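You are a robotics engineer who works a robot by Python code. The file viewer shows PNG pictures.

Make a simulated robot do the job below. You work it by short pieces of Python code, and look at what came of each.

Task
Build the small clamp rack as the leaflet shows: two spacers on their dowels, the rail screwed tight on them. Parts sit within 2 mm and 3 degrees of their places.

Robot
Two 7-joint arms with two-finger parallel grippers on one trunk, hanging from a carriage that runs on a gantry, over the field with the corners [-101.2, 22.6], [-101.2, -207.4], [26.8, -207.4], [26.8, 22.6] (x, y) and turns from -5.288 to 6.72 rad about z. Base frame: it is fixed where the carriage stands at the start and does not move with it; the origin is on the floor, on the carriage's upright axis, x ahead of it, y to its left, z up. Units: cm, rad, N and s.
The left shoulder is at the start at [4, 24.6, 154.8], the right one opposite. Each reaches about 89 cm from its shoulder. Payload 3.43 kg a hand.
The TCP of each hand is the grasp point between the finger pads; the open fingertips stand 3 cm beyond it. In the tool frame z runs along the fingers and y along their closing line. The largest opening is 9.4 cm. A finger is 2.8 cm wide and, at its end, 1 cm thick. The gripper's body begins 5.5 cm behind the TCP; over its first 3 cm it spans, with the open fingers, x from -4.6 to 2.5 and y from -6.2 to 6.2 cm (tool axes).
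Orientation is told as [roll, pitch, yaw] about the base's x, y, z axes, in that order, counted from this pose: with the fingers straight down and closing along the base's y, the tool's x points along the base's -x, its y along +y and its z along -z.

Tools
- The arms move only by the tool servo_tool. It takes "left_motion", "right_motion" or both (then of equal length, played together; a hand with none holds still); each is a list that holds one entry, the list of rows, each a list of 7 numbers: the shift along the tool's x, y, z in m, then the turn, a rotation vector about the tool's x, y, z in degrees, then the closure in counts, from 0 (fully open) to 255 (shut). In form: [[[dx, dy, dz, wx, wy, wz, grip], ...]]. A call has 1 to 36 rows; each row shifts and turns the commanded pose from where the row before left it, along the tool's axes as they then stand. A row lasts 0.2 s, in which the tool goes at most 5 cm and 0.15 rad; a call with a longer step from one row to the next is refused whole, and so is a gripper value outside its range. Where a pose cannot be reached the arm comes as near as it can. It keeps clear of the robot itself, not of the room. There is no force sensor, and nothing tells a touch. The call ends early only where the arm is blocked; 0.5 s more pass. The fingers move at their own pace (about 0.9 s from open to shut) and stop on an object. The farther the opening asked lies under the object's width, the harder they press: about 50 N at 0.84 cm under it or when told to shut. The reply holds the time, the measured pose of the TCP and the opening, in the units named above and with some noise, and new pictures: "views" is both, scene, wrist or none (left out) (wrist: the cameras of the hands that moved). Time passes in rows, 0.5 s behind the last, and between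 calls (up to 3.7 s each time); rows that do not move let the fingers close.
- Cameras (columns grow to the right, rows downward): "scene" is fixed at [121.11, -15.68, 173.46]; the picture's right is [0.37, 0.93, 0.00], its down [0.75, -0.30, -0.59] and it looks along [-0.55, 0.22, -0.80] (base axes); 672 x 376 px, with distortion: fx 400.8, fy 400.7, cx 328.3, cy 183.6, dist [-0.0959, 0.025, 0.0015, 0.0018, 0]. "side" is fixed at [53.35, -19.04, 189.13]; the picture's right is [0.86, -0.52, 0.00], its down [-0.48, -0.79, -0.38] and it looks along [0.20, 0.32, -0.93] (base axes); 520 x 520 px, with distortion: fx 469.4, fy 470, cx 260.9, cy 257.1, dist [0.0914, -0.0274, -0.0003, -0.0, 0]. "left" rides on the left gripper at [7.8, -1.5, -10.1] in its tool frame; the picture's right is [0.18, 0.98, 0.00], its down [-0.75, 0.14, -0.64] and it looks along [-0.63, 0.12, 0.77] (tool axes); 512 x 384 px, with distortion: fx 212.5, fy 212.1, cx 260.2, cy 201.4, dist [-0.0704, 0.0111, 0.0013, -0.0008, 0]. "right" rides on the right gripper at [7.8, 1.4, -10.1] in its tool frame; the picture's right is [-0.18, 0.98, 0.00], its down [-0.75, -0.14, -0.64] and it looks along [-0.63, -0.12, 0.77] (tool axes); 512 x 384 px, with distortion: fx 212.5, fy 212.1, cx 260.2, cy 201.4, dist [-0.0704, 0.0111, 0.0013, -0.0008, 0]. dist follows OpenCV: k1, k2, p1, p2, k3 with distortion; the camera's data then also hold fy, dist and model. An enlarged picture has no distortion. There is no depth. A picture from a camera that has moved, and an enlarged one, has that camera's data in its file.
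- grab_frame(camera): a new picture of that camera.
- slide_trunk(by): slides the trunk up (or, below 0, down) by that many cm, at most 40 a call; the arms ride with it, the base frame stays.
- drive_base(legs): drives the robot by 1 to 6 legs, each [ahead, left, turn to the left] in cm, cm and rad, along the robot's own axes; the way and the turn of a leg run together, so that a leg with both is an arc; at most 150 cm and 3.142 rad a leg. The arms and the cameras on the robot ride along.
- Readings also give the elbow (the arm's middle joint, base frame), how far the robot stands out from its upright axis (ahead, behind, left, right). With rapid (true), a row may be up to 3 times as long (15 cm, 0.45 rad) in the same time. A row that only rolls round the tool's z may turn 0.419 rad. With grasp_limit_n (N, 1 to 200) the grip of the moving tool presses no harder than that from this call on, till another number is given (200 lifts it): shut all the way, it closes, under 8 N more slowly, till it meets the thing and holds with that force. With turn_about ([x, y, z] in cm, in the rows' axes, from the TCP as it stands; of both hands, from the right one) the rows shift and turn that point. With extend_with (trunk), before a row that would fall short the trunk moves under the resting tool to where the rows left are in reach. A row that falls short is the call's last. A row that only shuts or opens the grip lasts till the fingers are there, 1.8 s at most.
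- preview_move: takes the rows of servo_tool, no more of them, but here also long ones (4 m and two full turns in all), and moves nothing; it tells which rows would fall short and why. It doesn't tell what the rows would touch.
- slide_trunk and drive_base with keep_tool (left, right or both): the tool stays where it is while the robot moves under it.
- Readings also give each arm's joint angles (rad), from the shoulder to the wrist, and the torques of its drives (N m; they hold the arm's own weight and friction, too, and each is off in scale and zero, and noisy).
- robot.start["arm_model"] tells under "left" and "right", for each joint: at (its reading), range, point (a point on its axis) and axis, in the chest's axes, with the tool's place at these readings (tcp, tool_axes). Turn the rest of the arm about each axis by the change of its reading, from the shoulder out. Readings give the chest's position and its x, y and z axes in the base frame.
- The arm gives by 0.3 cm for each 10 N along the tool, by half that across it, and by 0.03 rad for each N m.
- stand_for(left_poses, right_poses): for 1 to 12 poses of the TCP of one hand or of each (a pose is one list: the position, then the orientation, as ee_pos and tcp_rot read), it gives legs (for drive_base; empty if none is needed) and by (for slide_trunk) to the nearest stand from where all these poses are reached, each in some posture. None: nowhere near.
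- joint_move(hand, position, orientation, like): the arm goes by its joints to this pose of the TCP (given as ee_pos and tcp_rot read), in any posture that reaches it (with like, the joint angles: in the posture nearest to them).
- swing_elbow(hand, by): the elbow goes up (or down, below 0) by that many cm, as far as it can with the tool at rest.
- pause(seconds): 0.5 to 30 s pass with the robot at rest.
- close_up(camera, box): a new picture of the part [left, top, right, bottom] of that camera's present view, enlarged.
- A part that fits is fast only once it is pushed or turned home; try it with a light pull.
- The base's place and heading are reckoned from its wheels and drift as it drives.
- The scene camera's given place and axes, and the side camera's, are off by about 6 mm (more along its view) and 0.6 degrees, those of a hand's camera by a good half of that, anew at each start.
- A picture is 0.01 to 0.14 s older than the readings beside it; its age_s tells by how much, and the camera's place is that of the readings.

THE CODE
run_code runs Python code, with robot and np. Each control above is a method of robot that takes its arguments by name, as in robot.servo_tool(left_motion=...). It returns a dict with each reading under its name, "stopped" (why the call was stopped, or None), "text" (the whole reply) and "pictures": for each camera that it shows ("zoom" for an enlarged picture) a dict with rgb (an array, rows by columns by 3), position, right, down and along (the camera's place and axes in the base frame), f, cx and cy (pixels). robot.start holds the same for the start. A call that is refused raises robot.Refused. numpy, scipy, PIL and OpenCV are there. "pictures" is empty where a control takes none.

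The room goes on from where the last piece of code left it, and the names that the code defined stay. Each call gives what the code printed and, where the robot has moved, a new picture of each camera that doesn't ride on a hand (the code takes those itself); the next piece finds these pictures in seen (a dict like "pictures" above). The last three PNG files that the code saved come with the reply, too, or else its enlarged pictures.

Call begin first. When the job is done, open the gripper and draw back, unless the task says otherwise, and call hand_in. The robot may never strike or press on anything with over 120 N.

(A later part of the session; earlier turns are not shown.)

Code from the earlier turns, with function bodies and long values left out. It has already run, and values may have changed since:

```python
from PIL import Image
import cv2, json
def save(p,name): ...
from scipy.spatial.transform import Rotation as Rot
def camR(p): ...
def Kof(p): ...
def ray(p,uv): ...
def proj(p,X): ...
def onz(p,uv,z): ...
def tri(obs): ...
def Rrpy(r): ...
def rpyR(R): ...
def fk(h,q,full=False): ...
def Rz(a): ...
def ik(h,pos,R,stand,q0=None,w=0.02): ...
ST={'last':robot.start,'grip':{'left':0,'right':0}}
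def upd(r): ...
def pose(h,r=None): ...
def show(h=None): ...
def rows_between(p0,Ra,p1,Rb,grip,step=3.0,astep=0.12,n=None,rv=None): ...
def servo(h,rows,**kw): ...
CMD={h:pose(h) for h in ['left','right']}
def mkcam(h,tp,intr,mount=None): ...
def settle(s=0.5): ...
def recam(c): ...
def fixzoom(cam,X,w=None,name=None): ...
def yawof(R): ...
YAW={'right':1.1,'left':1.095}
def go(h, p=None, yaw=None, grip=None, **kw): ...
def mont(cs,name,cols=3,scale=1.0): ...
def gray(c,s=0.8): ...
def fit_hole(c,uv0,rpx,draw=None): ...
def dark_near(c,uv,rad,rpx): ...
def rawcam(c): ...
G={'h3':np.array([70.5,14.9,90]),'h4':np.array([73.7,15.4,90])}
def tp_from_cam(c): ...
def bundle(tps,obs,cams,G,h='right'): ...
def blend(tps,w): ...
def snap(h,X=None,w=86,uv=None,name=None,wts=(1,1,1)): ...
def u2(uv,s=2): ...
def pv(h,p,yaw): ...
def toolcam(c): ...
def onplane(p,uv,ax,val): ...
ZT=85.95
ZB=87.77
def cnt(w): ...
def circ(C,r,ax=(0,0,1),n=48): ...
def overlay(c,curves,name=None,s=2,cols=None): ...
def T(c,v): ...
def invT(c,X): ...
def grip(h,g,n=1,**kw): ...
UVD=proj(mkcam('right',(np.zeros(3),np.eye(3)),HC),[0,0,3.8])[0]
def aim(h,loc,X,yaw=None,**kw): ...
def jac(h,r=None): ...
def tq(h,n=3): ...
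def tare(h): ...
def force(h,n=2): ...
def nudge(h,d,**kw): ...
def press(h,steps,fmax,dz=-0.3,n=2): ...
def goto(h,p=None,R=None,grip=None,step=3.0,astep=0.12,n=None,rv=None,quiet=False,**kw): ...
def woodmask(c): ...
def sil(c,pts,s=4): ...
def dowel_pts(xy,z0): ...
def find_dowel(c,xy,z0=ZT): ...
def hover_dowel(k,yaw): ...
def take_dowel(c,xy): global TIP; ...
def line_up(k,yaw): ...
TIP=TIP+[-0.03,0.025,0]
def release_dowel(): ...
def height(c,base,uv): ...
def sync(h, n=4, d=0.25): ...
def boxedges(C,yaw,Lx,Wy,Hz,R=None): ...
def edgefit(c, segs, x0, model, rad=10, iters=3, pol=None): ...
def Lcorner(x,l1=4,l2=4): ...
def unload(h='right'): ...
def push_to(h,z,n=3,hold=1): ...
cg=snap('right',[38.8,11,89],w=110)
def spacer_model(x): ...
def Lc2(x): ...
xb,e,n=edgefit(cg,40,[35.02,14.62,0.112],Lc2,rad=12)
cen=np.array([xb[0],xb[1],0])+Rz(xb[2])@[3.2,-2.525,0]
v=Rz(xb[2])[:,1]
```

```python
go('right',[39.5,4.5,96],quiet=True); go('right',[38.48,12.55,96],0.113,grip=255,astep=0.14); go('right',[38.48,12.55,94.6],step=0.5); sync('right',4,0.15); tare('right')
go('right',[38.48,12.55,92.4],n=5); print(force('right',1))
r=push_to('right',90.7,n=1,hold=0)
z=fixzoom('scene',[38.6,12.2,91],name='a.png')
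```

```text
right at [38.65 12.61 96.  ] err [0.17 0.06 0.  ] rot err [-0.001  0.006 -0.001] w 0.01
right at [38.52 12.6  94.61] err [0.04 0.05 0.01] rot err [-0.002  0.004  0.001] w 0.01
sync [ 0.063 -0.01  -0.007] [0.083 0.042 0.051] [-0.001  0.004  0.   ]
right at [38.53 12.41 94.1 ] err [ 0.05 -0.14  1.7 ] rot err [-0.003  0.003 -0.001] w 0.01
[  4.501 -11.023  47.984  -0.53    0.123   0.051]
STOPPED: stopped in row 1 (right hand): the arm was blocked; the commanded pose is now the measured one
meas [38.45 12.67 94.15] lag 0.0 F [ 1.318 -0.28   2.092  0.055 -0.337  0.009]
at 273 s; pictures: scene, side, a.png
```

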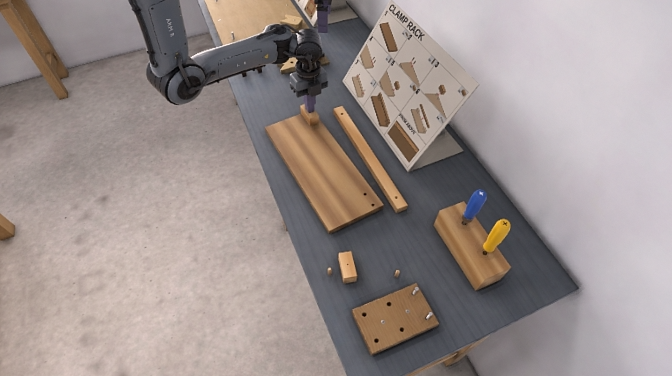

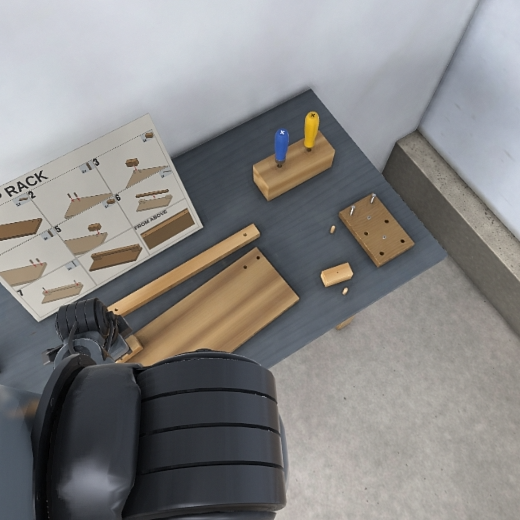

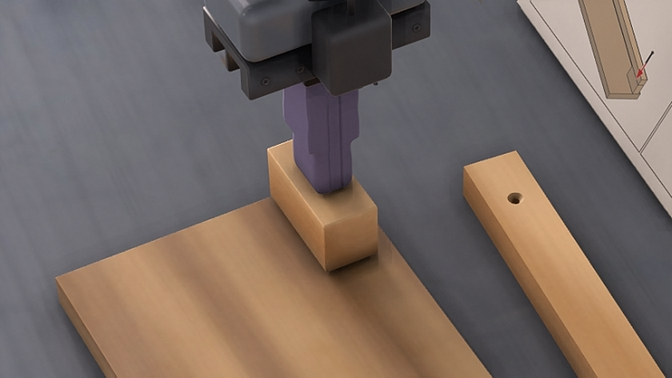

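```python
CMD['right']=(pose('right')[0],pose('right')[1]); YAW['right']=0.11
cen=np.array([38.48,12.57,0]); u=Rz(0.113)[:,0]
def zavg(h,n=1): 
    c=robot.grab_frame(camera=h)['pictures'][h]; return (pose(h)[0][2]+tp_from_cam({'h':h,'raw':c})[0][2])/2
for s_ in (2.3,-2.3):
    go('right',[*CMD['right'][0][:2],94.8],0.113,step=0.6,quiet=True); go('right',cen+s_*u+[0,0,94.8],step=1.2,quiet=True); go('right',cen+s_*u+[0,0,94.5],quiet=True); sync('right',4,0.12); tare('right')
    for zc in (93.7,93.0,92.5,92.2):
        go('right',cen+s_*u+[0,-0.05*(94.1-zc),zc],n=3,quiet=True); F=force('right',1); print(s_,zc,pose('right')[0],'z %.2f'%zavg('right'),F)
    z=fixzoom('scene',[38.6,12.2,91],name='a.png' if s_>0 else 'b.png')
go('right',[*CMD['right'][0][:2],94.8],step=0.6,quiet=True)
```

```text
sync [-0.168 -0.087 -0.005] [0.033 0.072 0.057] [ 0.004 -0.001 -0.001]
2.3 93.7 [40.6  12.8  94.08] z 94.11 [-0.95  -4.541 13.714 -0.011  0.255  0.016]
2.3 93.0 [40.6  12.83 94.08] z 94.11 [-1.322 -8.663 33.754 -0.179  0.083  0.019]
2.3 92.5 [40.59 12.84 94.06] z 94.12 [  0.108 -11.733  45.68   -0.227   0.511   0.028]
STOPPED: stopped (right hand): the arm was blocked; the commanded pose is now the measured one
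2.3 92.2 [40.52 12.9  94.11] z 94.06 [ 0.206 -0.501  1.164 -0.1   -0.314 -0.044]
sync [-0.272  0.174  1.952] [0.083 0.042 0.057] [-0.002  0.004  0.002]
-2.3 93.7 [36.16 12.15 94.22] z 94.13 [ 0.09  -0.884 12.307 -0.413  0.224 -0.053]
-2.3 93.0 [36.14 12.16 94.21] z 94.14 [ 3.339 -7.077 31.783 -0.186  0.486 -0.094]
-2.3 92.5 [36.13 12.18 94.2 ] z 94.13 [ 3.501 -9.133 45.856 -0.282  0.448 -0.125]
-2.3 92.2 [36.12 12.19 94.19] z 94.15 [ 3.378 -9.22  53.249 -0.648 -0.098 -0.182]
at 297 s; pictures: scene, side, a.png, b.png
```

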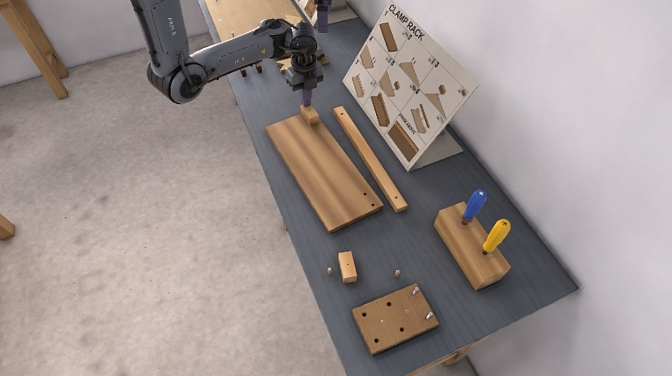

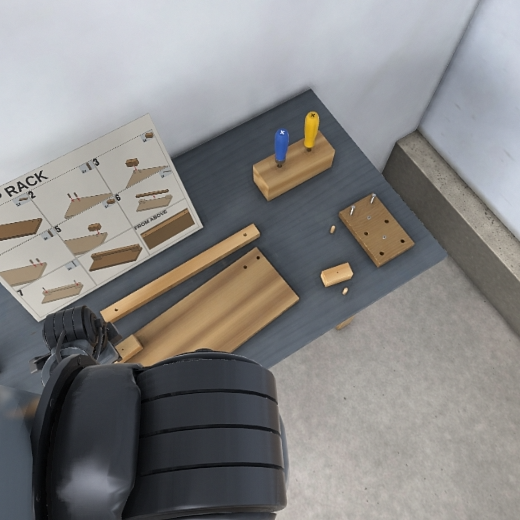

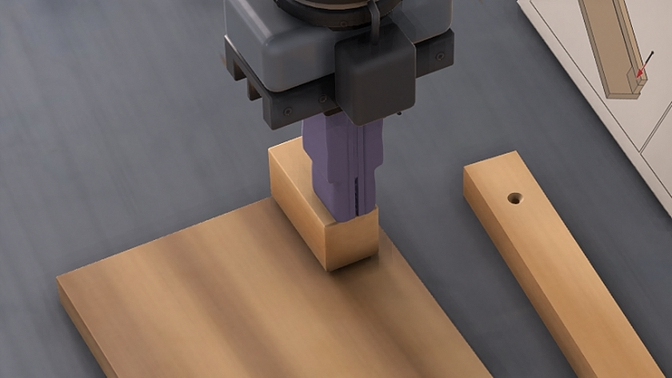

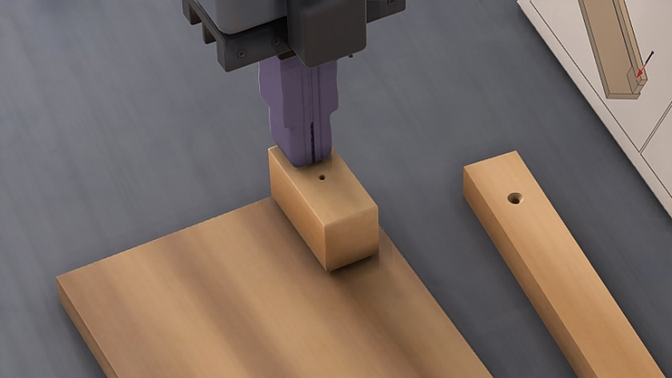

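```python
def upd(r):
    ST['last']=r
    if r.get('stopped'):
        print('STOPPED:',r['stopped'])
        for h in ('left','right'):
            if h in r['stopped'] or 'hand' not in r['stopped']: CMD[h]=pose(h,r)
    return r
sync('right',4,0.12)
go('right',[40.3,12.78,96],0.113,quiet=True); go('right',None,0.113+np.pi,astep=0.14); show()
def pvR(h,p,R):
    p0,Ra=CMD[h]; rows=rows_between(p0,Ra,np.array(p,float),R,ST['grip'][h],step=2.0)
    return robot.preview_move(**{h+'_motion':[rows[:36]]})['text']
CMD['left']=(pose('left')[0],Rrpy([0,0,1.095]))
for th in (0.6,0.75,0.9):
    Rl=Rrpy([0,-th,0.113])
    for uu in (-2.6,):
        ct=cen+uu*u+[0,0,93.0]; p=ct-Rl@[1.4,0,2.95]
        print(th,uu,p,pvR('left',p,Rl), ik('left',p,Rl,(26.16,-8.98,1.095,154.8),np.array(ST['last']['left_joint angles'])))
```

```text
sync [-0.032  0.014  0.053] [0.068 0.038 0.039] [-0.002  0.006  0.   ]
right at [40.36 12.79 95.87] err [ 0.06  0.01 -0.13] rot err [-0.004  0.005  0.003] w 0.01
left [19.05, 25.17, 109.06] [0.0, 0.002, 1.095] w 9.42 q [-0.476, -0.063, 0.003, 2.264, -0.248, -1.792, 0.209] tq [1.29, -0.89, -0.27, 7.77, 0.0, -0.07, -0.07]
right [40.36, 12.79, 95.87] [0.003, -0.005, -3.026] w 0.01 q [-0.084, 0.162, -0.686, 1.665, -0.798, -1.464, -0.67] tq [5.36, -4.74, -0.74, 8.8, 0.11, -0.07, -0.08]
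t 305.4 chest [26.03, -8.93, 154.71] base [26.15, -9.1, 1.095]
0.6 -2.6 [35.39  12.219 96.225] every row is in reach (array([-0.032,  0.607, -1.186,  1.854, -0.005, -0.697,  0.33 ]), np.float64(1.0421206322692917e-06))
0.75 -2.6 [34.916 12.166 96.113] every row is in reach (array([-0.066,  0.647, -1.207,  1.825,  0.096, -0.476,  0.279]), np.float64(8.507282490918476e-07))
0.9 -2.6 [34.465 12.114 95.93 ] every row is in reach (array([-0.092,  0.668, -1.223,  1.768,  0.17 , -0.246,  0.255]), np.float64(6.573728690934264e-07))
at 305 s; pictures: scene, side
```

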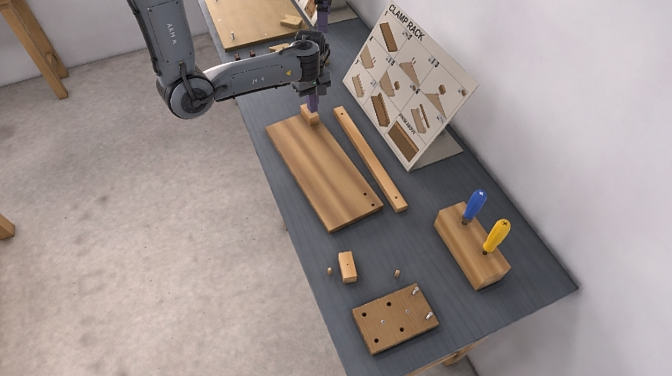

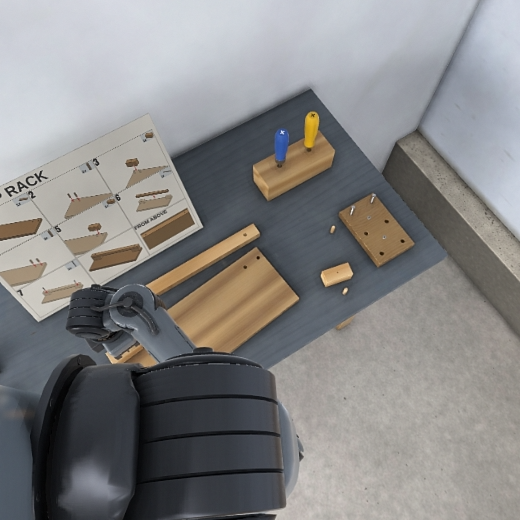

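```python
TH=0.72; Rl=Rrpy([0,-TH,0.113]); EDGE=np.array([1.4,0,2.92])
goto('left',[24,14,105],Rrpy([0,-0.35,0.5]),grip=255,grasp_limit_n=50)
goto('left',cen-7.5*u+[0,0,94.5]-Rl@EDGE,Rl,step=2); show()
z=fixzoom('scene',[34,12.2,100],w=200,name='a.png')
c=snap('left',name='b.png'); c=snap('right',name='c.png')
```

```text
left at [ 24.06  13.99 104.76] err [ 0.06 -0.01 -0.24] rot err [ 0.003  0.004 -0.001] w 0.02
left at [30.12 11.5  97.57] err [-0.041 -0.126 -0.048] rot err [-0.003 -0.    -0.003] w 0.02
left [30.12, 11.5, 97.57] [-0.004, -0.72, 0.113] w 0.02 q [-0.346, 0.686, -0.911, 1.939, -0.019, -0.471, 0.143] tq [-0.13, 2.92, 1.28, 7.84, 0.1, 0.53, -0.03]
right [40.39, 12.83, 95.83] [0.003, -0.004, -3.028] w 0.01 q [-0.082, 0.162, -0.686, 1.662, -0.794, -1.463, -0.67] tq [5.31, -4.42, -0.87, 8.82, 0.1, 0.06, -0.09]
t 308.6 chest [26.16, -8.98, 154.91] base [26.15, -9.1, 1.095]
at 309 s; pictures: scene, side, a.png, b.png, c.png
```

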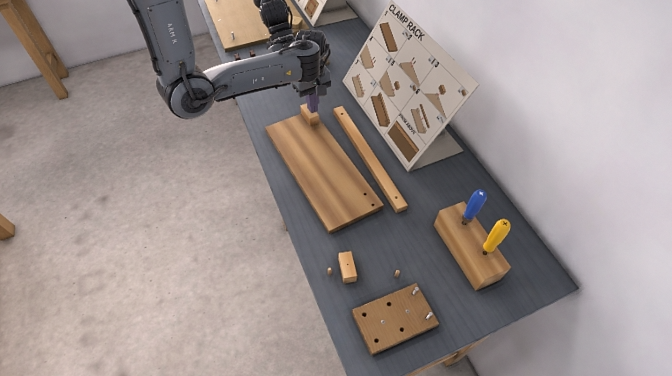

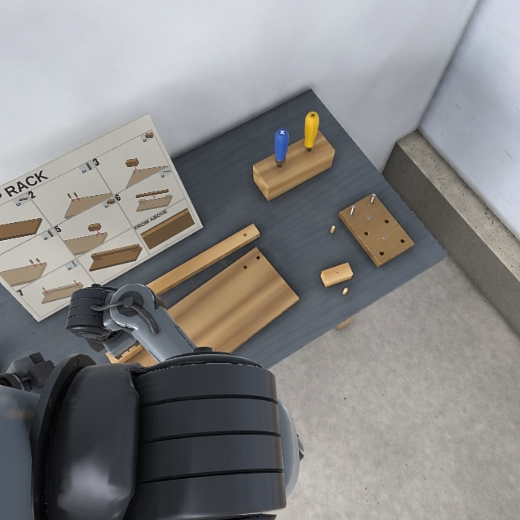

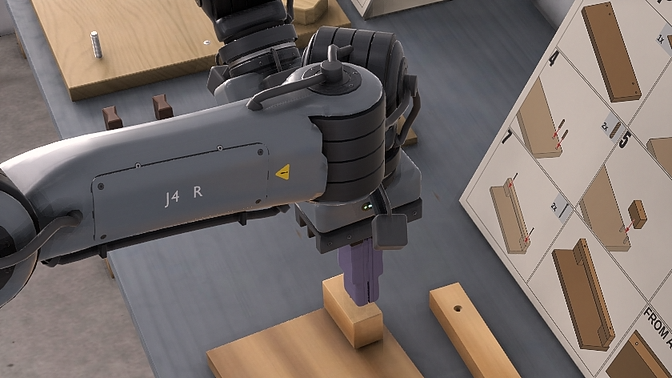

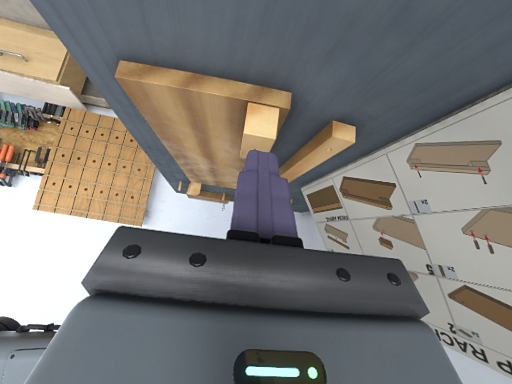

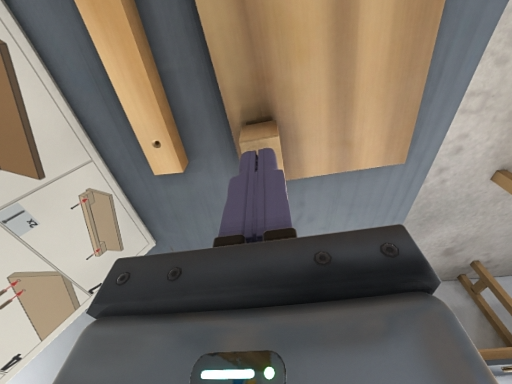

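```python
TH=0.85; Rl=Rrpy([0,-TH,0.113])
go('right',cen+1.9*u+[0,0,94.6],step=0.6); sync('right',4,0.12); go('right',cen+1.9*u+[0,0,94.5],n=1)
goto('left',cen-5*u+[0,0,92.6]-Rl@EDGE,Rl,step=1); sync('left',4,0.12)
goto('left',cen-2.6*u+[0,0,91.7]-Rl@EDGE,Rl,step=0.5); tare('left'); tare('right'); show()
cl0=snap('left',cen-3.2*u+[0,0,89.5],w=130)
Image.fromarray(cv2.resize(cl0['rgb'],None,fx=2,fy=2,interpolation=cv2.INTER_CUBIC)).save('a.png')
z=fixzoom('scene',[36,12.2,95],w=130,name='b.png')
c=snap('left',name='c.png')
```

```text
right at [40.45 12.72 94.43] err [ 0.082 -0.064 -0.17 ] rot err [-0.003  0.004  0.001] w 0.01
sync [-0.025 -0.002 -0.168] [0.073 0.036 0.075] [-0.003  0.004  0.001]
right at [40.59 12.9  94.56] err [0.222 0.116 0.06 ] rot err [-0.003  0.004  0.001] w 0.01
left at [32.22 11.83 95.46] err [-0.03  -0.033 -0.119] rot err [ 0.002 -0.003 -0.001] w 0.02
sync [-0.018 -0.028 -0.119] [0.041 0.027 0.012] [ 0.003 -0.001  0.   ]
left at [34.71 12.12 94.59] err [ 0.075 -0.014 -0.089] rot err [ 0.003 -0.001 -0.002] w 0.02
left [34.67, 12.1, 94.59] [0.004, -0.851, 0.11] w 0.02 q [-0.276, 0.552, -0.934, 1.737, -0.012, -0.283, 0.099] tq [0.73, 1.29, 1.04, 7.41, 0.22, 0.7, -0.06]
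right [40.54, 12.93, 94.53] [0.003, -0.004, -3.028] w 0.01 q [-0.051, 0.185, -0.733, 1.62, -0.764, -1.414, -0.656] tq [5.66, -3.95, -0.76, 9.02, 0.14, 0.04, 0.0]
t 320.0 chest [26.17, -8.99, 154.9] base [26.15, -9.1, 1.095]
at 320 s; pictures: scene, side, a.png, b.png, c.png
```

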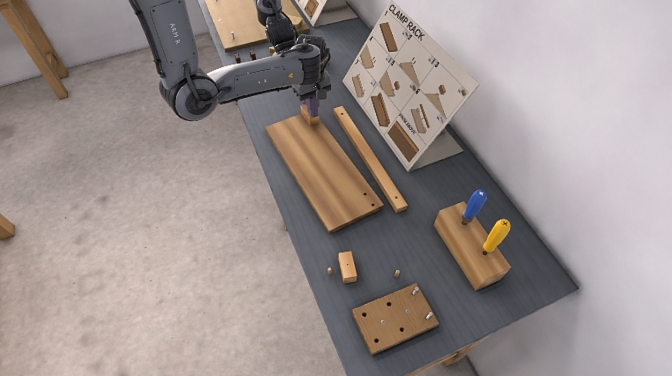

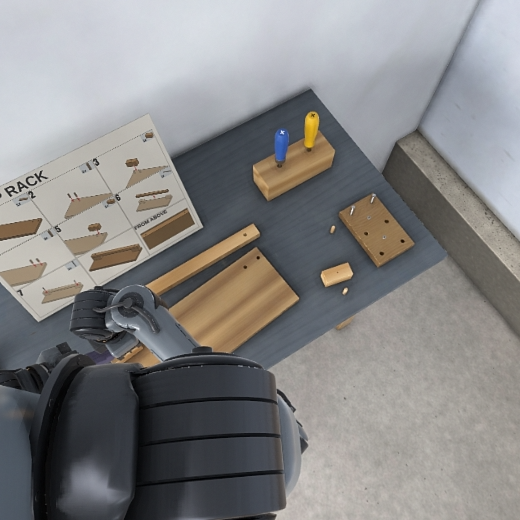

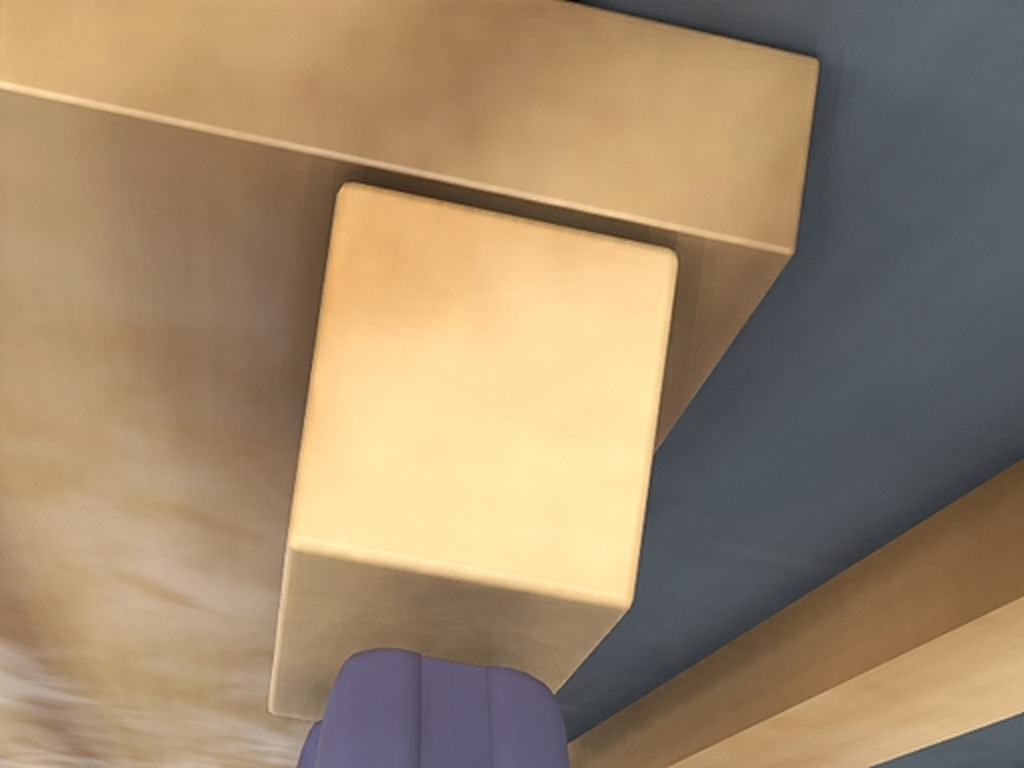

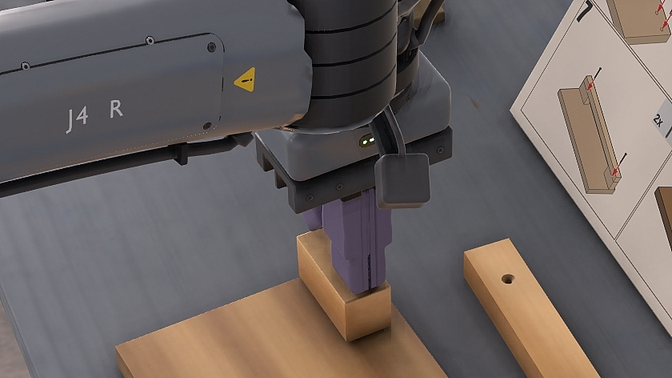

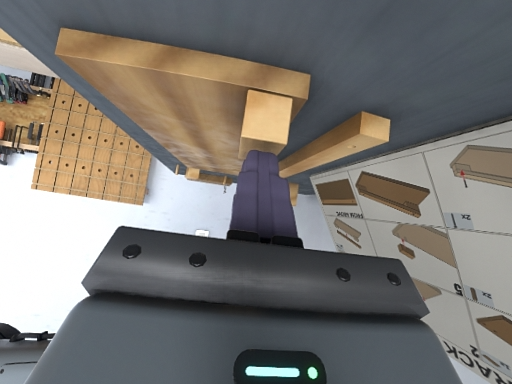

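```python
nudge('right',[-0.15,-0.12,0],n=1,quiet=True)
go('right',[*CMD['right'][0][:2],92.6],n=6,quiet=True); print('R',pose('right')[0],force('right',1))
ims=[]
for i in range(6):
    d=np.array([0,0,-0.35]) if i<1 else 0.07*u+[0,0,-0.25]
    goto('left',CMD['left'][0]+d,n=2,quiet=True); FL=force('left',1); FR=force('right',0)
    print('L lag',pose('left')[0]-CMD['left'][0],'FL',FL[:3],'FR',FR[:3],'zR',pose('right')[0][2])
    ims.append(snap('left',cen-3.2*u+[0,0,89.5],w=130,wts=(1,1,0)))
    if FL[2]>36 or FL[2]+FR[2]>84 or ST['last'].get('stopped'): break
mont(ims,'a.png',3,0.9)
```

```text
R [40.3  12.73 94.08] [ -0.233 -12.279  42.962   0.019  -0.321  -0.044]
L lag [ 0.045 -0.104  0.051] FL [ 0.274 -0.057 -0.329] FR [  0.083 -12.502  42.223] zR 94.08
L lag [-0.034 -0.072  0.111] FL [ 0.434 -0.18   0.498] FR [ -0.184 -12.504  42.933] zR 94.07
L lag [0.056 0.001 0.271] FL [-0.581 -0.309  6.679] FR [ -0.398 -12.512  42.212] zR 94.07
L lag [ 0.076 -0.037  0.471] FL [-1.76  -0.026 12.155] FR [ -0.618 -12.315  42.143] zR 94.07
L lag [ 0.287 -0.035  0.721] FL [-2.517 -0.781 17.885] FR [ -0.258 -12.704  43.725] zR 94.07
L lag [0.137 0.077 0.951] FL [-2.376 -0.508 20.893] FR [ -0.481 -13.077  43.469] zR 94.07
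at 330 s; pictures: scene, side, a.png
```

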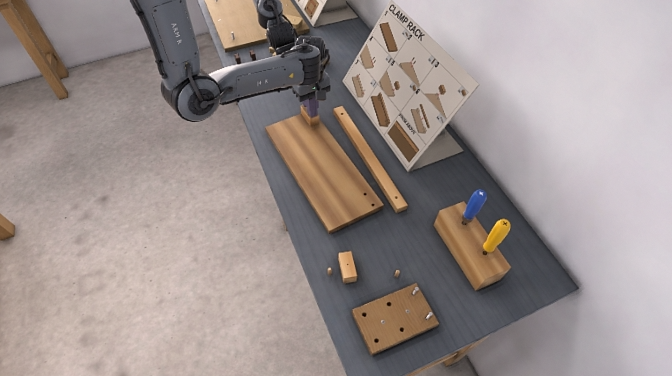

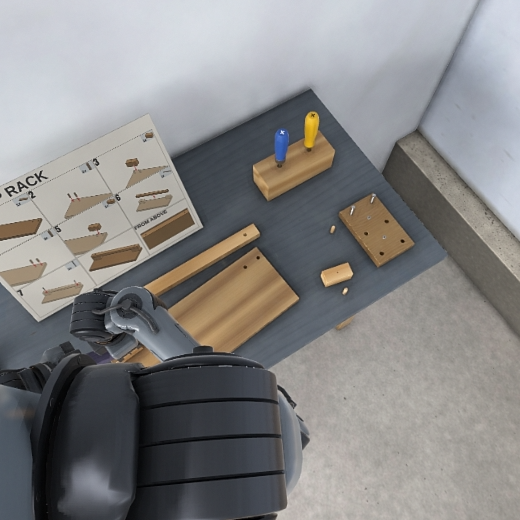

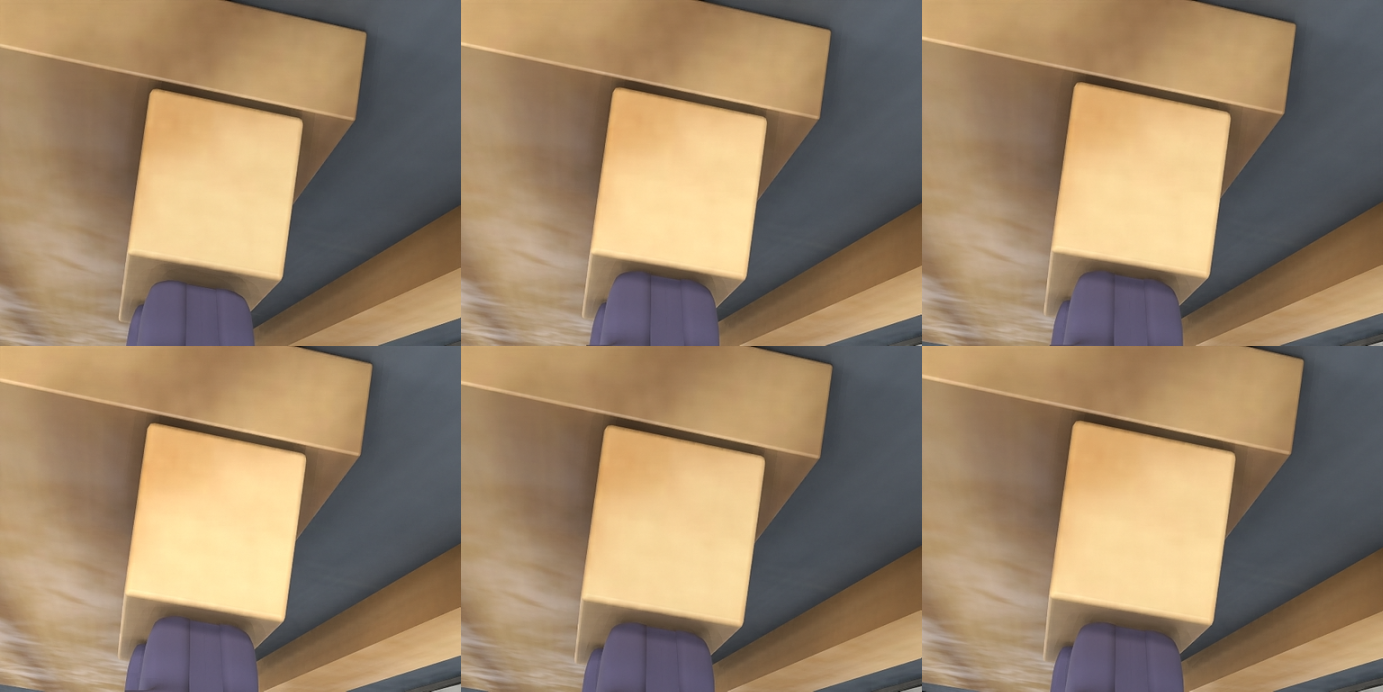

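```python
ims=[]
for i in range(4):
    goto('left',CMD['left'][0]+0.1*u+[0,0,-0.25],n=2,quiet=True); FL=force('left',1); FR=force('right',0)
    print('L lag',pose('left')[0]-CMD['left'][0],'FL',FL[:3],'FR',FR[:3],'zR',pose('right')[0][2],ST['last']['left_joint torques'],ST['last']['left_tcp_rot'])
    ims.append(snap('left',cen-3.2*u+[0,0,89.5],w=130,wts=(1,1,0)))
    if FL[2]>42 or FL[2]+FR[2]>86 or ST['last'].get('stopped'): break
mont(ims,'a.png',2,1.2)
```

```text
L lag [0.398 0.026 1.121] FL [-3.627 -1.042 26.577] FR [ -0.21  -12.736  42.38 ] zR 94.05 [-3.43, 6.3, -0.1, -4.27, -0.54, -3.6, -0.05] [0.004, -0.881, 0.11]
L lag [0.349 0.164 1.351] FL [-4.965 -1.154 31.282] FR [ -0.767 -13.324  39.649] zR 94.1 [-3.96, 6.81, -0.35, -6.07, -0.67, -4.21, -0.07] [0.004, -0.885, 0.111]
L lag [0.259 0.163 1.551] FL [-6.73  -1.192 35.71 ] FR [  0.443 -12.716  38.811] zR 94.06 [-4.3, 6.99, -0.54, -7.6, -0.72, -4.74, -0.06] [0.006, -0.889, 0.109]
L lag [0.31  0.092 1.791] FL [-9.876 -1.942 41.245] FR [  1.588 -13.028  39.113] zR 94.06 [-3.97, 6.88, -0.45, -9.18, -0.61, -5.24, -0.07] [0.004, -0.889, 0.108]
at 335 s; pictures: scene, side, a.png
```

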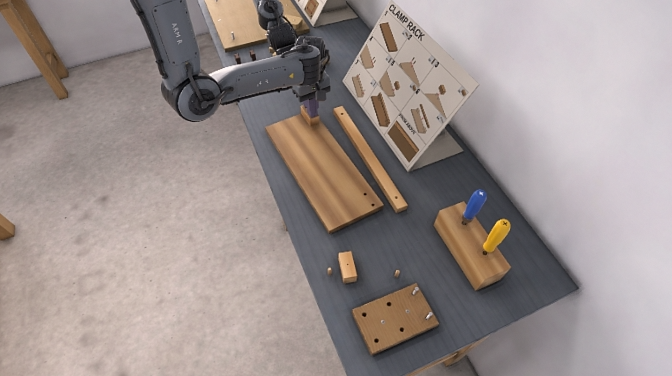

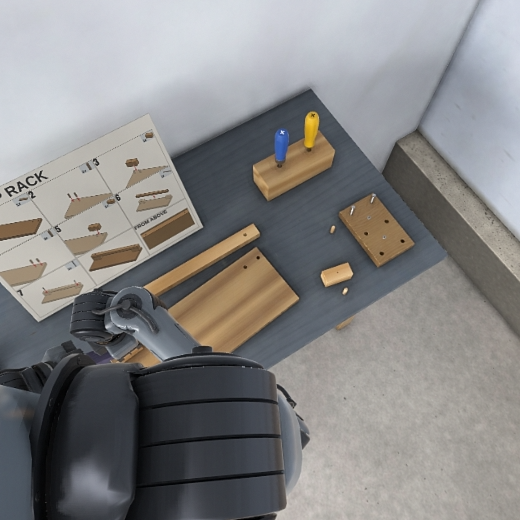

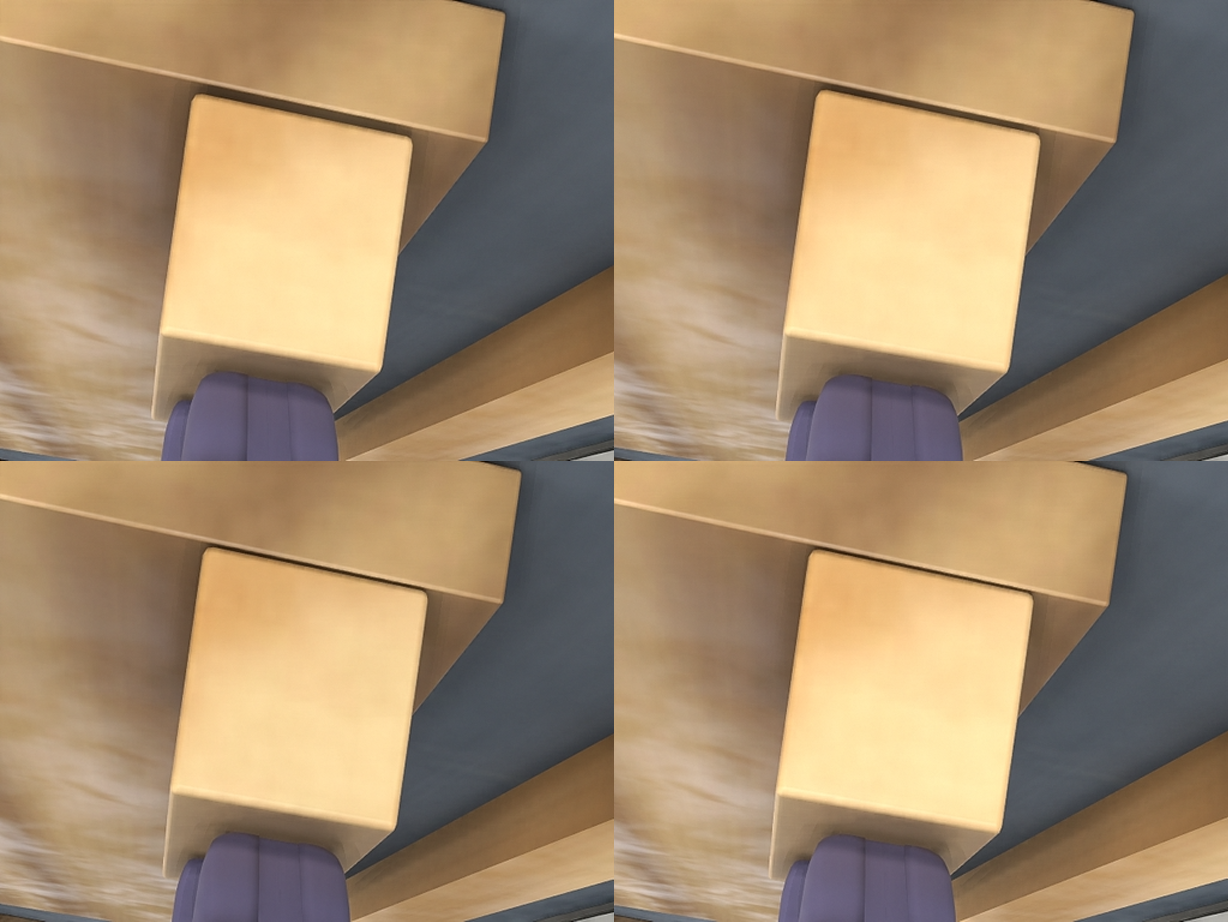

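```python
ims=[snap('left',cen-3.2*u+[0,0,88],w=86,wts=(1,1,0))]
for i in range(2):
    nudge('right',[0,0,-0.15],n=2,quiet=True); FL=force('left',1); FR=force('right',0)
    print('FL',FL[:3],'FR',FR[:3],'zR',pose('right')[0][2])
    ims.append(snap('left',cen-3.2*u+[0,0,88],w=86,wts=(1,1,0)))
    if FL[2]+FR[2]>88 or ST['last'].get('stopped'): break
mont(ims,'a.png',2,1.4)
```

```text
FL [-10.162  -2.07   40.768] FR [  1.079 -14.101  43.502] zR 94.06
FL [-10.07   -2.076  40.887] FR [  1.025 -15.994  48.77 ] zR 94.06
at 337 s; pictures: scene, side, a.png
```

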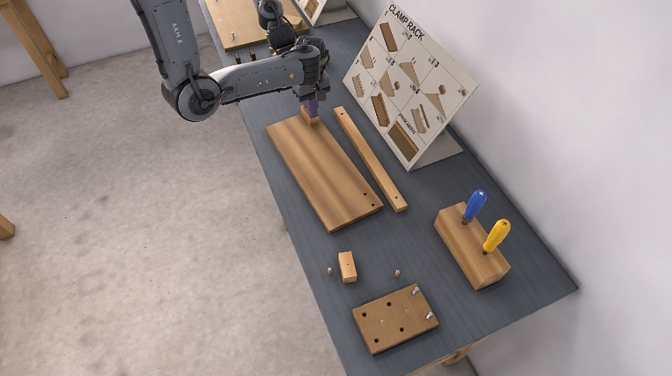

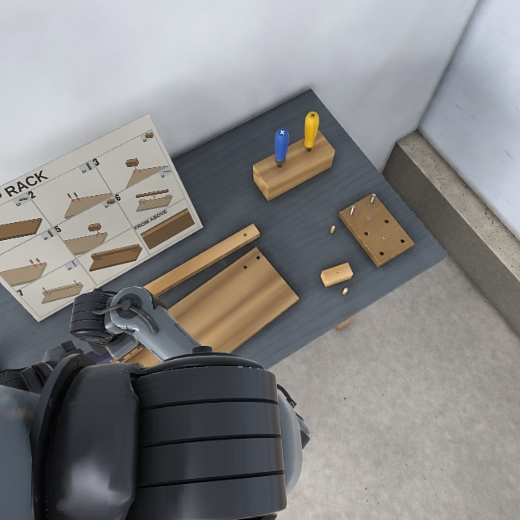

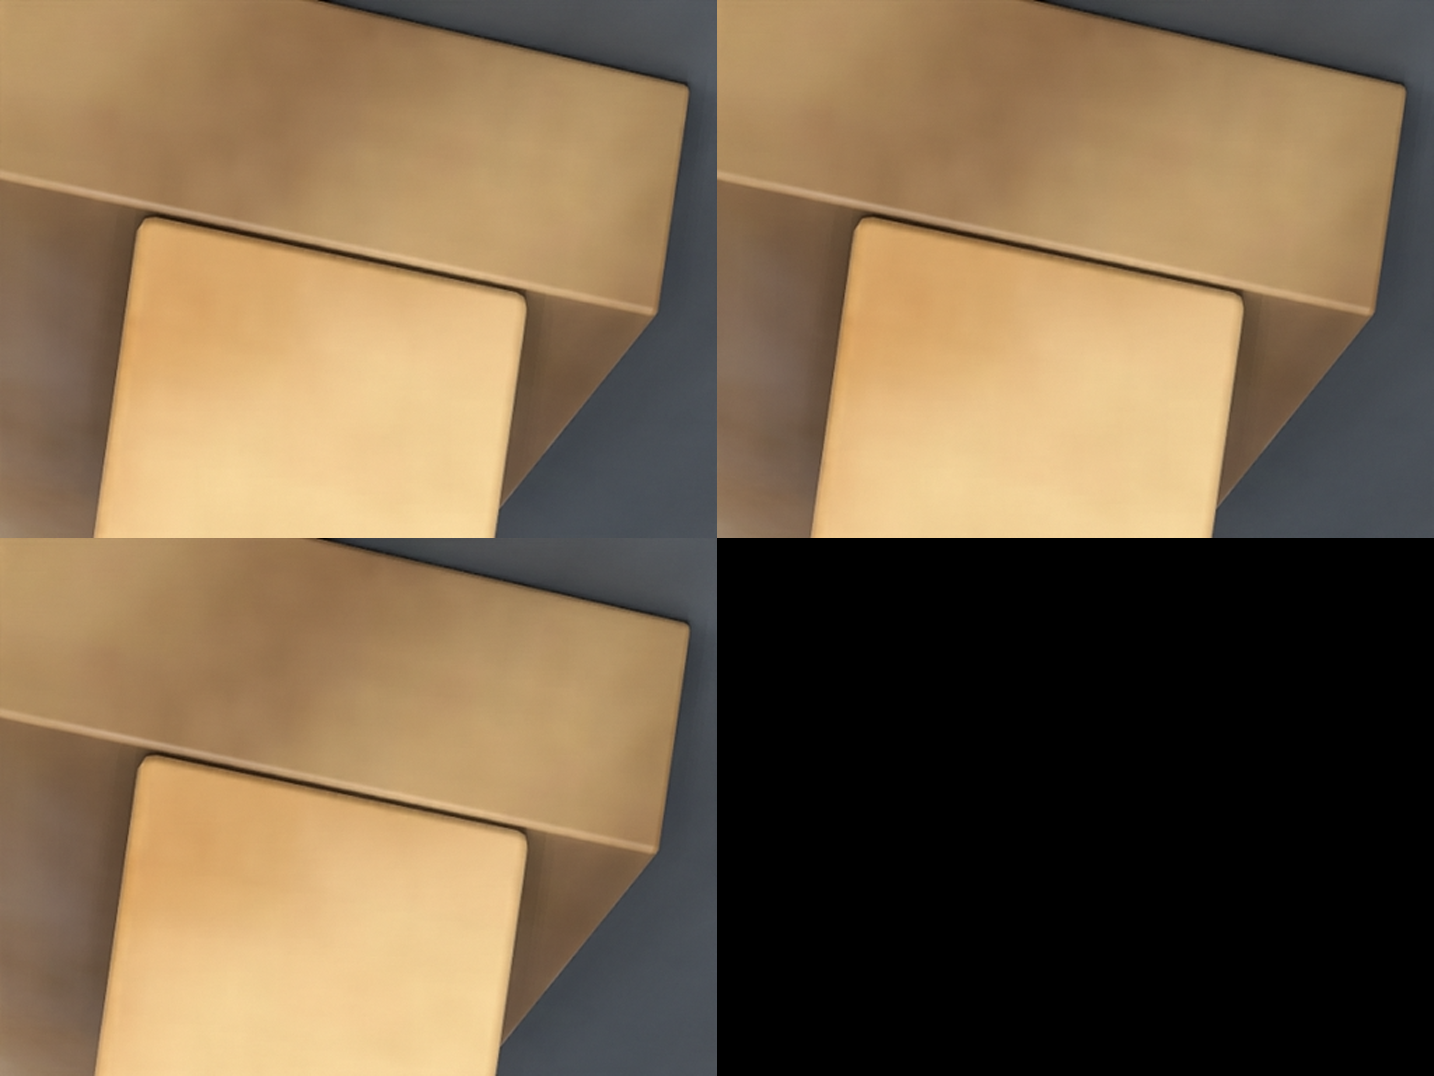

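```python
goto('left',cen-2.7*u+[0,0,91.9]-Rl@EDGE,Rl,n=6,quiet=True)
go('right',[*CMD['right'][0][:2],95],n=6,quiet=True); settle()
c=snap('left',cen-3.2*u+[0,0,88],w=86,wts=(1,1,0),name='b.png')
goto('left',cen-9*u+[0,0,96]-Rl@EDGE,Rl,step=2,quiet=True)
goto('left',[22,14,105],Rrpy([0,-0.3,0.6]),quiet=True)
go('right',[45,12,98],quiet=True); sync('right',4)
c,xy,d=hover_dowel('d3',-0.2)
```

```text
sync [0.025 0.075 0.04 ] [0.086 0.091 0.037] [-0.001  0.005  0.001]
dowel [86.531 -0.909] 1.1039554505964555 off [0.139 0.101]
dowel [86.559 -0.883] 1.0995750049804105 off [-0.086  0.057] tcp [86.661 -0.94  90.618]
at 357 s; pictures: scene, side, b.png, a.png
```

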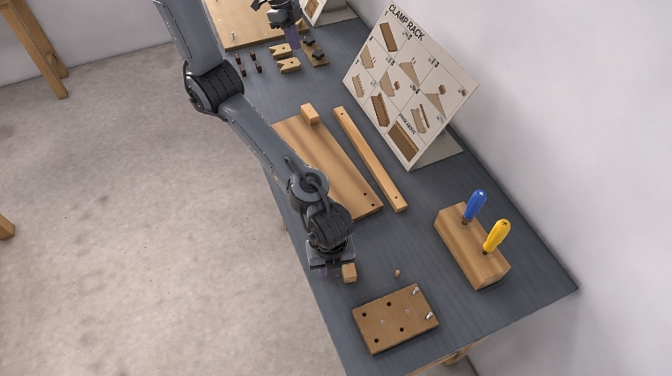

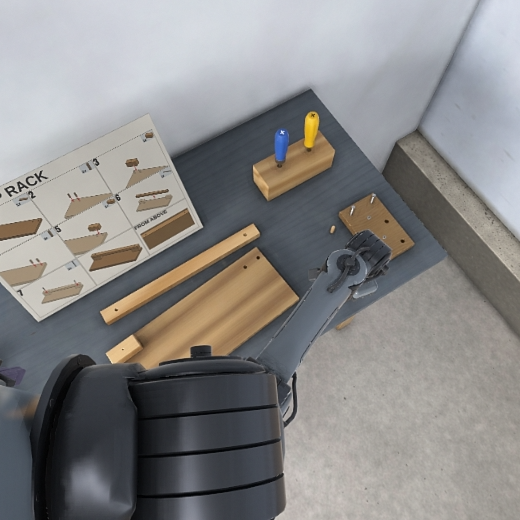

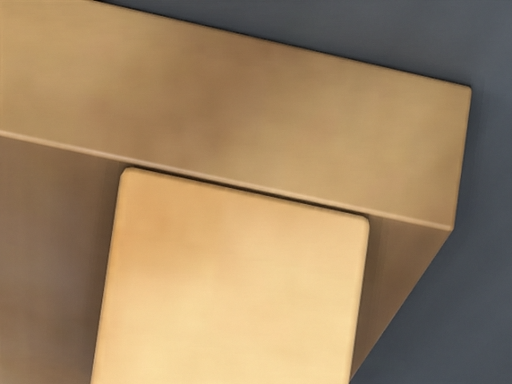

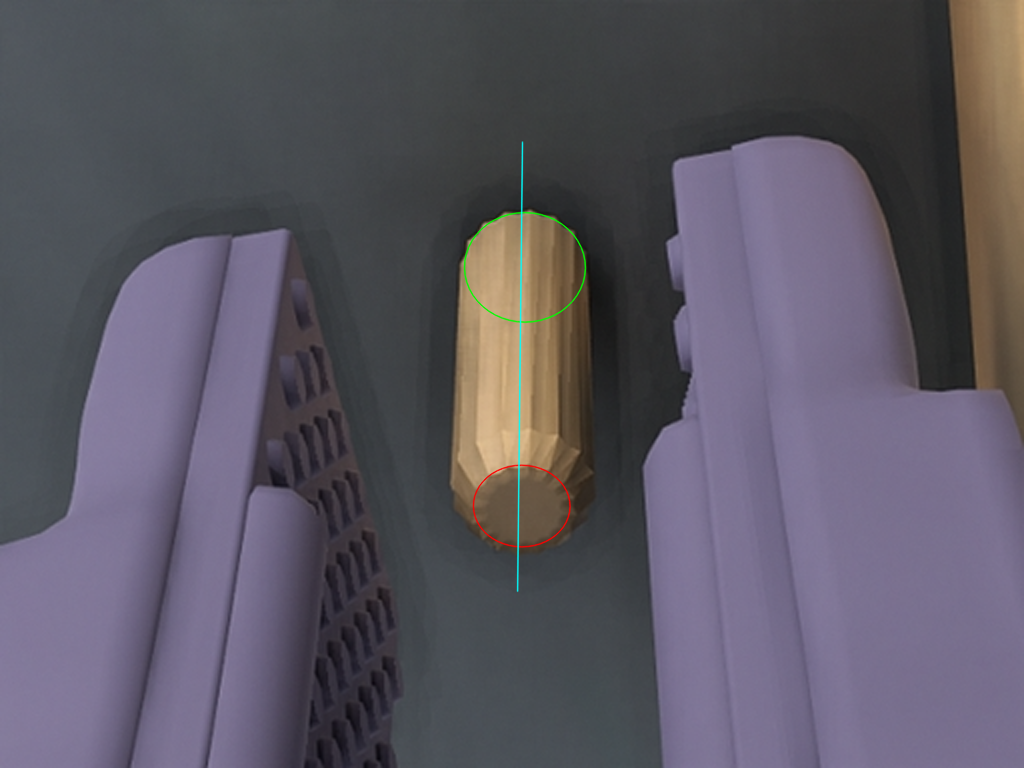

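```python
sync('right',4,0.12); go('right',[*CMD['right'][0][:2],90.85],n=1); settle()
c=snap('right',[86.5,-0.9,87.6]); xy,q=find_dowel(c,xy); print(xy,invT(c,[*xy,ZT]))
def take_dowel(c,xy):
    global TIP
    TIP=invT(c,[*xy,ZT]); TIP[1]=0.0
    grip('right',255,2,grasp_limit_n=6); settle(0.6); grip('right',254,2,grasp_limit_n=50)
    nudge('right',[0,0,5.8],step=1.2,quiet=True); settle()
    c2=snap('right',uv=UVD); print('TIP',TIP)
    overlay(c2,[circ(T(c2,TIP-[0,0,0.2]),0.4),T(c2,[[0,0,1],[0,0,6.5]])],'a.png')
take_dowel(c,xy)
go('right',[76.0,16.6,96],0.113); sync('right',4); settle()
c=snap('right',[71.7,16.3,ZB],w=110)
overlay(c,[circ(G['h3'],0.425),circ(G['h4'],0.425)],'b.png')
```

```text
sync [ 0.023 -0.063 -0.36 ] [0.056 0.049 0.055] [0.    0.011 0.001]
right at [86.68 -0.98 90.84] err [ 0.035 -0.037 -0.01 ] rot err [0.    0.01  0.001] w 1.99
[86.47  -0.928] [ 0.131 -0.035  4.911]
right w 0.63
right w 0.63
TIP [0.131 0.    4.911]
right at [76.03 16.65 96.05] err [0.03 0.05 0.05] rot err [-0.002  0.004 -0.002] w 0.63
sync [0.013 0.052 0.075] [0.042 0.043 0.04 ] [-0.     0.004 -0.002]
at 370 s; pictures: scene, side, a.png, b.png
```

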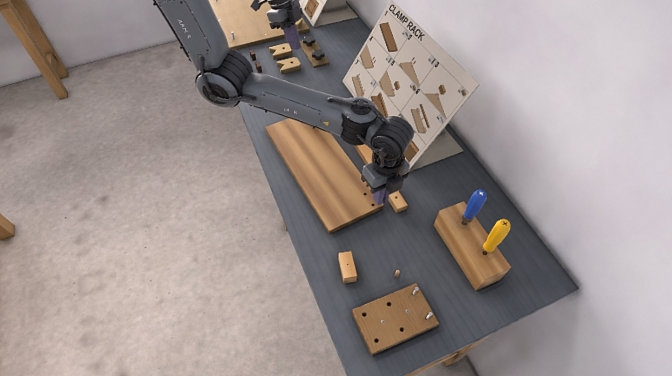

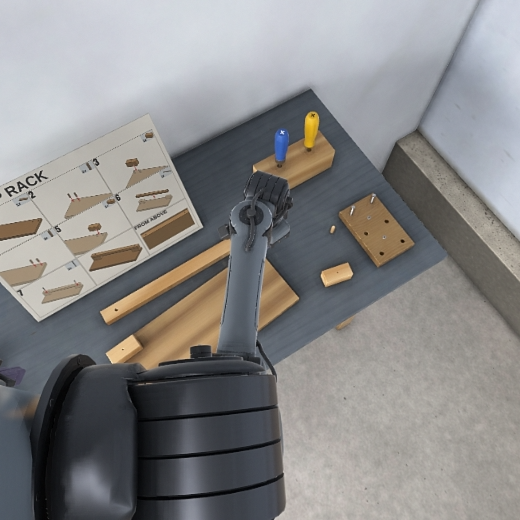

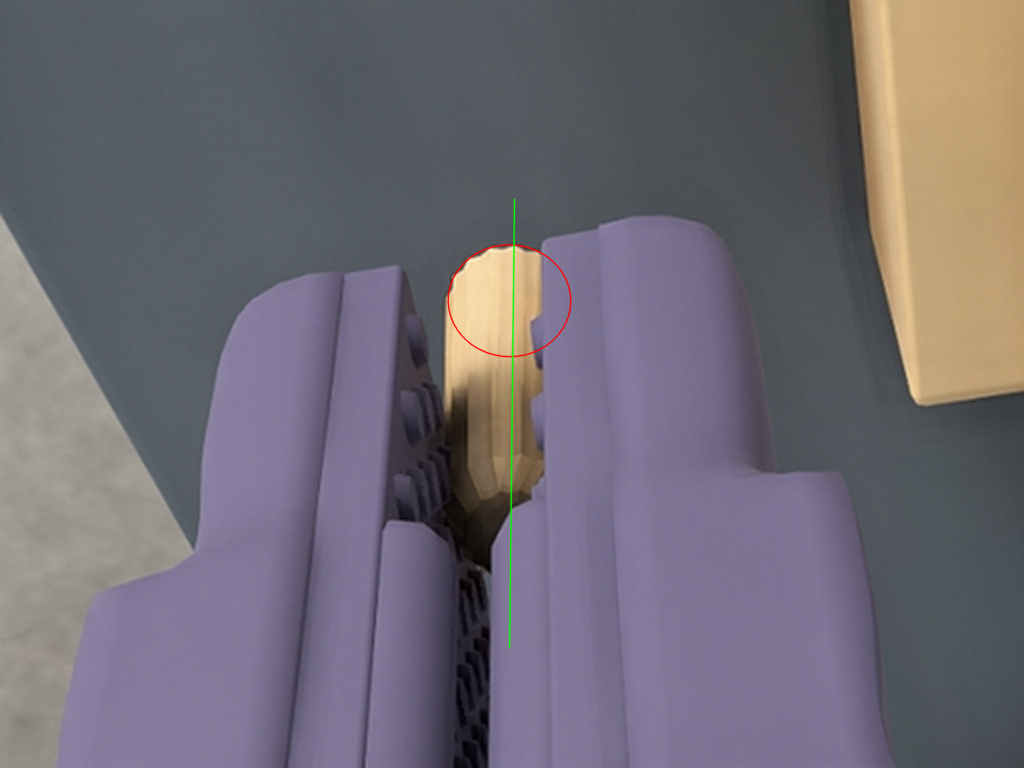

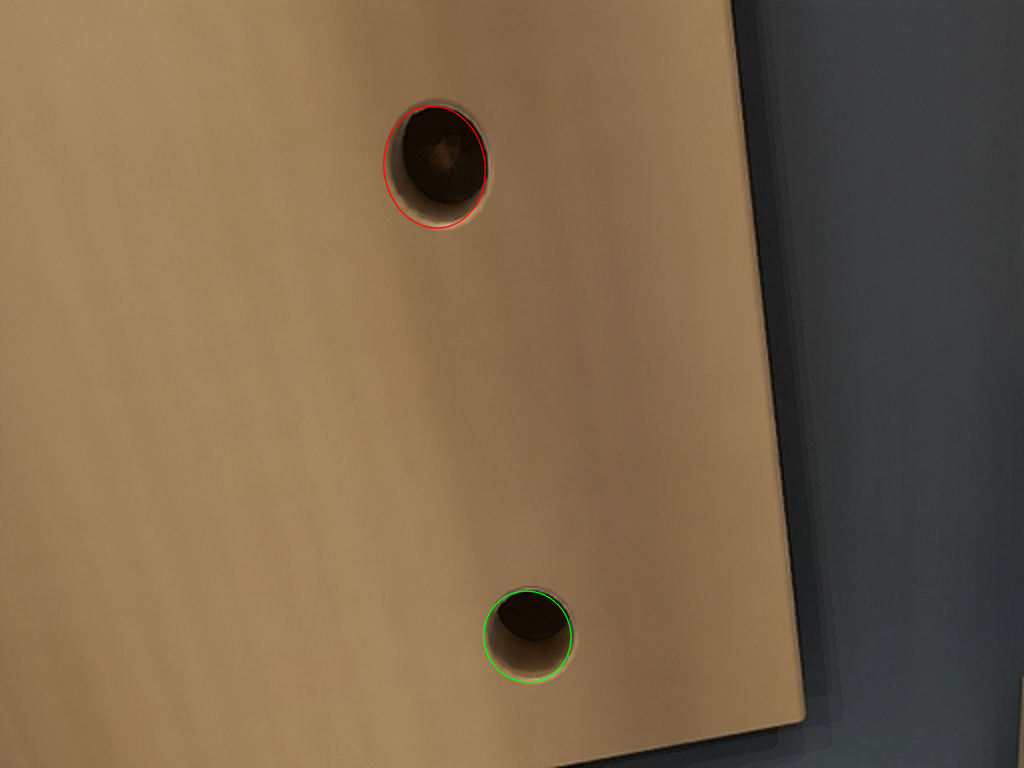

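```python
G['h3']=onz(c,u2((439,164)),ZB); G['h4']=onz(c,u2((530,634)),ZB); print(G['h3'],G['h4'])
def sync(h,n=4,d=0.2,rot=True):
    es=[];rs=[]
    for i in range(n):
        goto(h,CMD[h][0]+[0,0,d*(1 if i%2==0 else -1)],n=1,quiet=True); p,R=pose(h); es.append(p-CMD[h][0]); rs.append(Rot.from_matrix(R@CMD[h][1].T).as_rotvec())
    e=np.mean(es,0); r=np.mean(rs,0); print('sync',e,np.std(es,0),r); p,R=CMD[h]
    CMD[h]=(p+e,Rot.from_rotvec(r).as_matrix()@R if rot else R); goto(h,p,R,n=1,quiet=True)
def line_up(k,yaw):
    aim('right',TIP,[*G[k][:2],ZB+4.0],yaw,quiet=True,astep=0.14)
    aim('right',TIP,[*G[k][:2],ZB+1.0],step=0.7,quiet=True); sync('right',4,0.15); tare('right')
    c=snap('right',uv=UVD+[0,-12]); print(T(c,TIP))
    overlay(c,[circ(T(c,TIP-[0,0,0.2]),0.4),circ([*T(c,TIP)[:2],ZB],0.425)],'a.png'); return c
c=line_up('h3',0.113)
```

```text
[70.003 15.896 87.77 ] [73.828 16.312 87.77 ]
sync [ 0.012 -0.029  0.037] [0.045 0.05  0.047] [-0.001  0.004 -0.002]
[70.007 15.843 88.816]
at 376 s; pictures: scene, side, a.png
```

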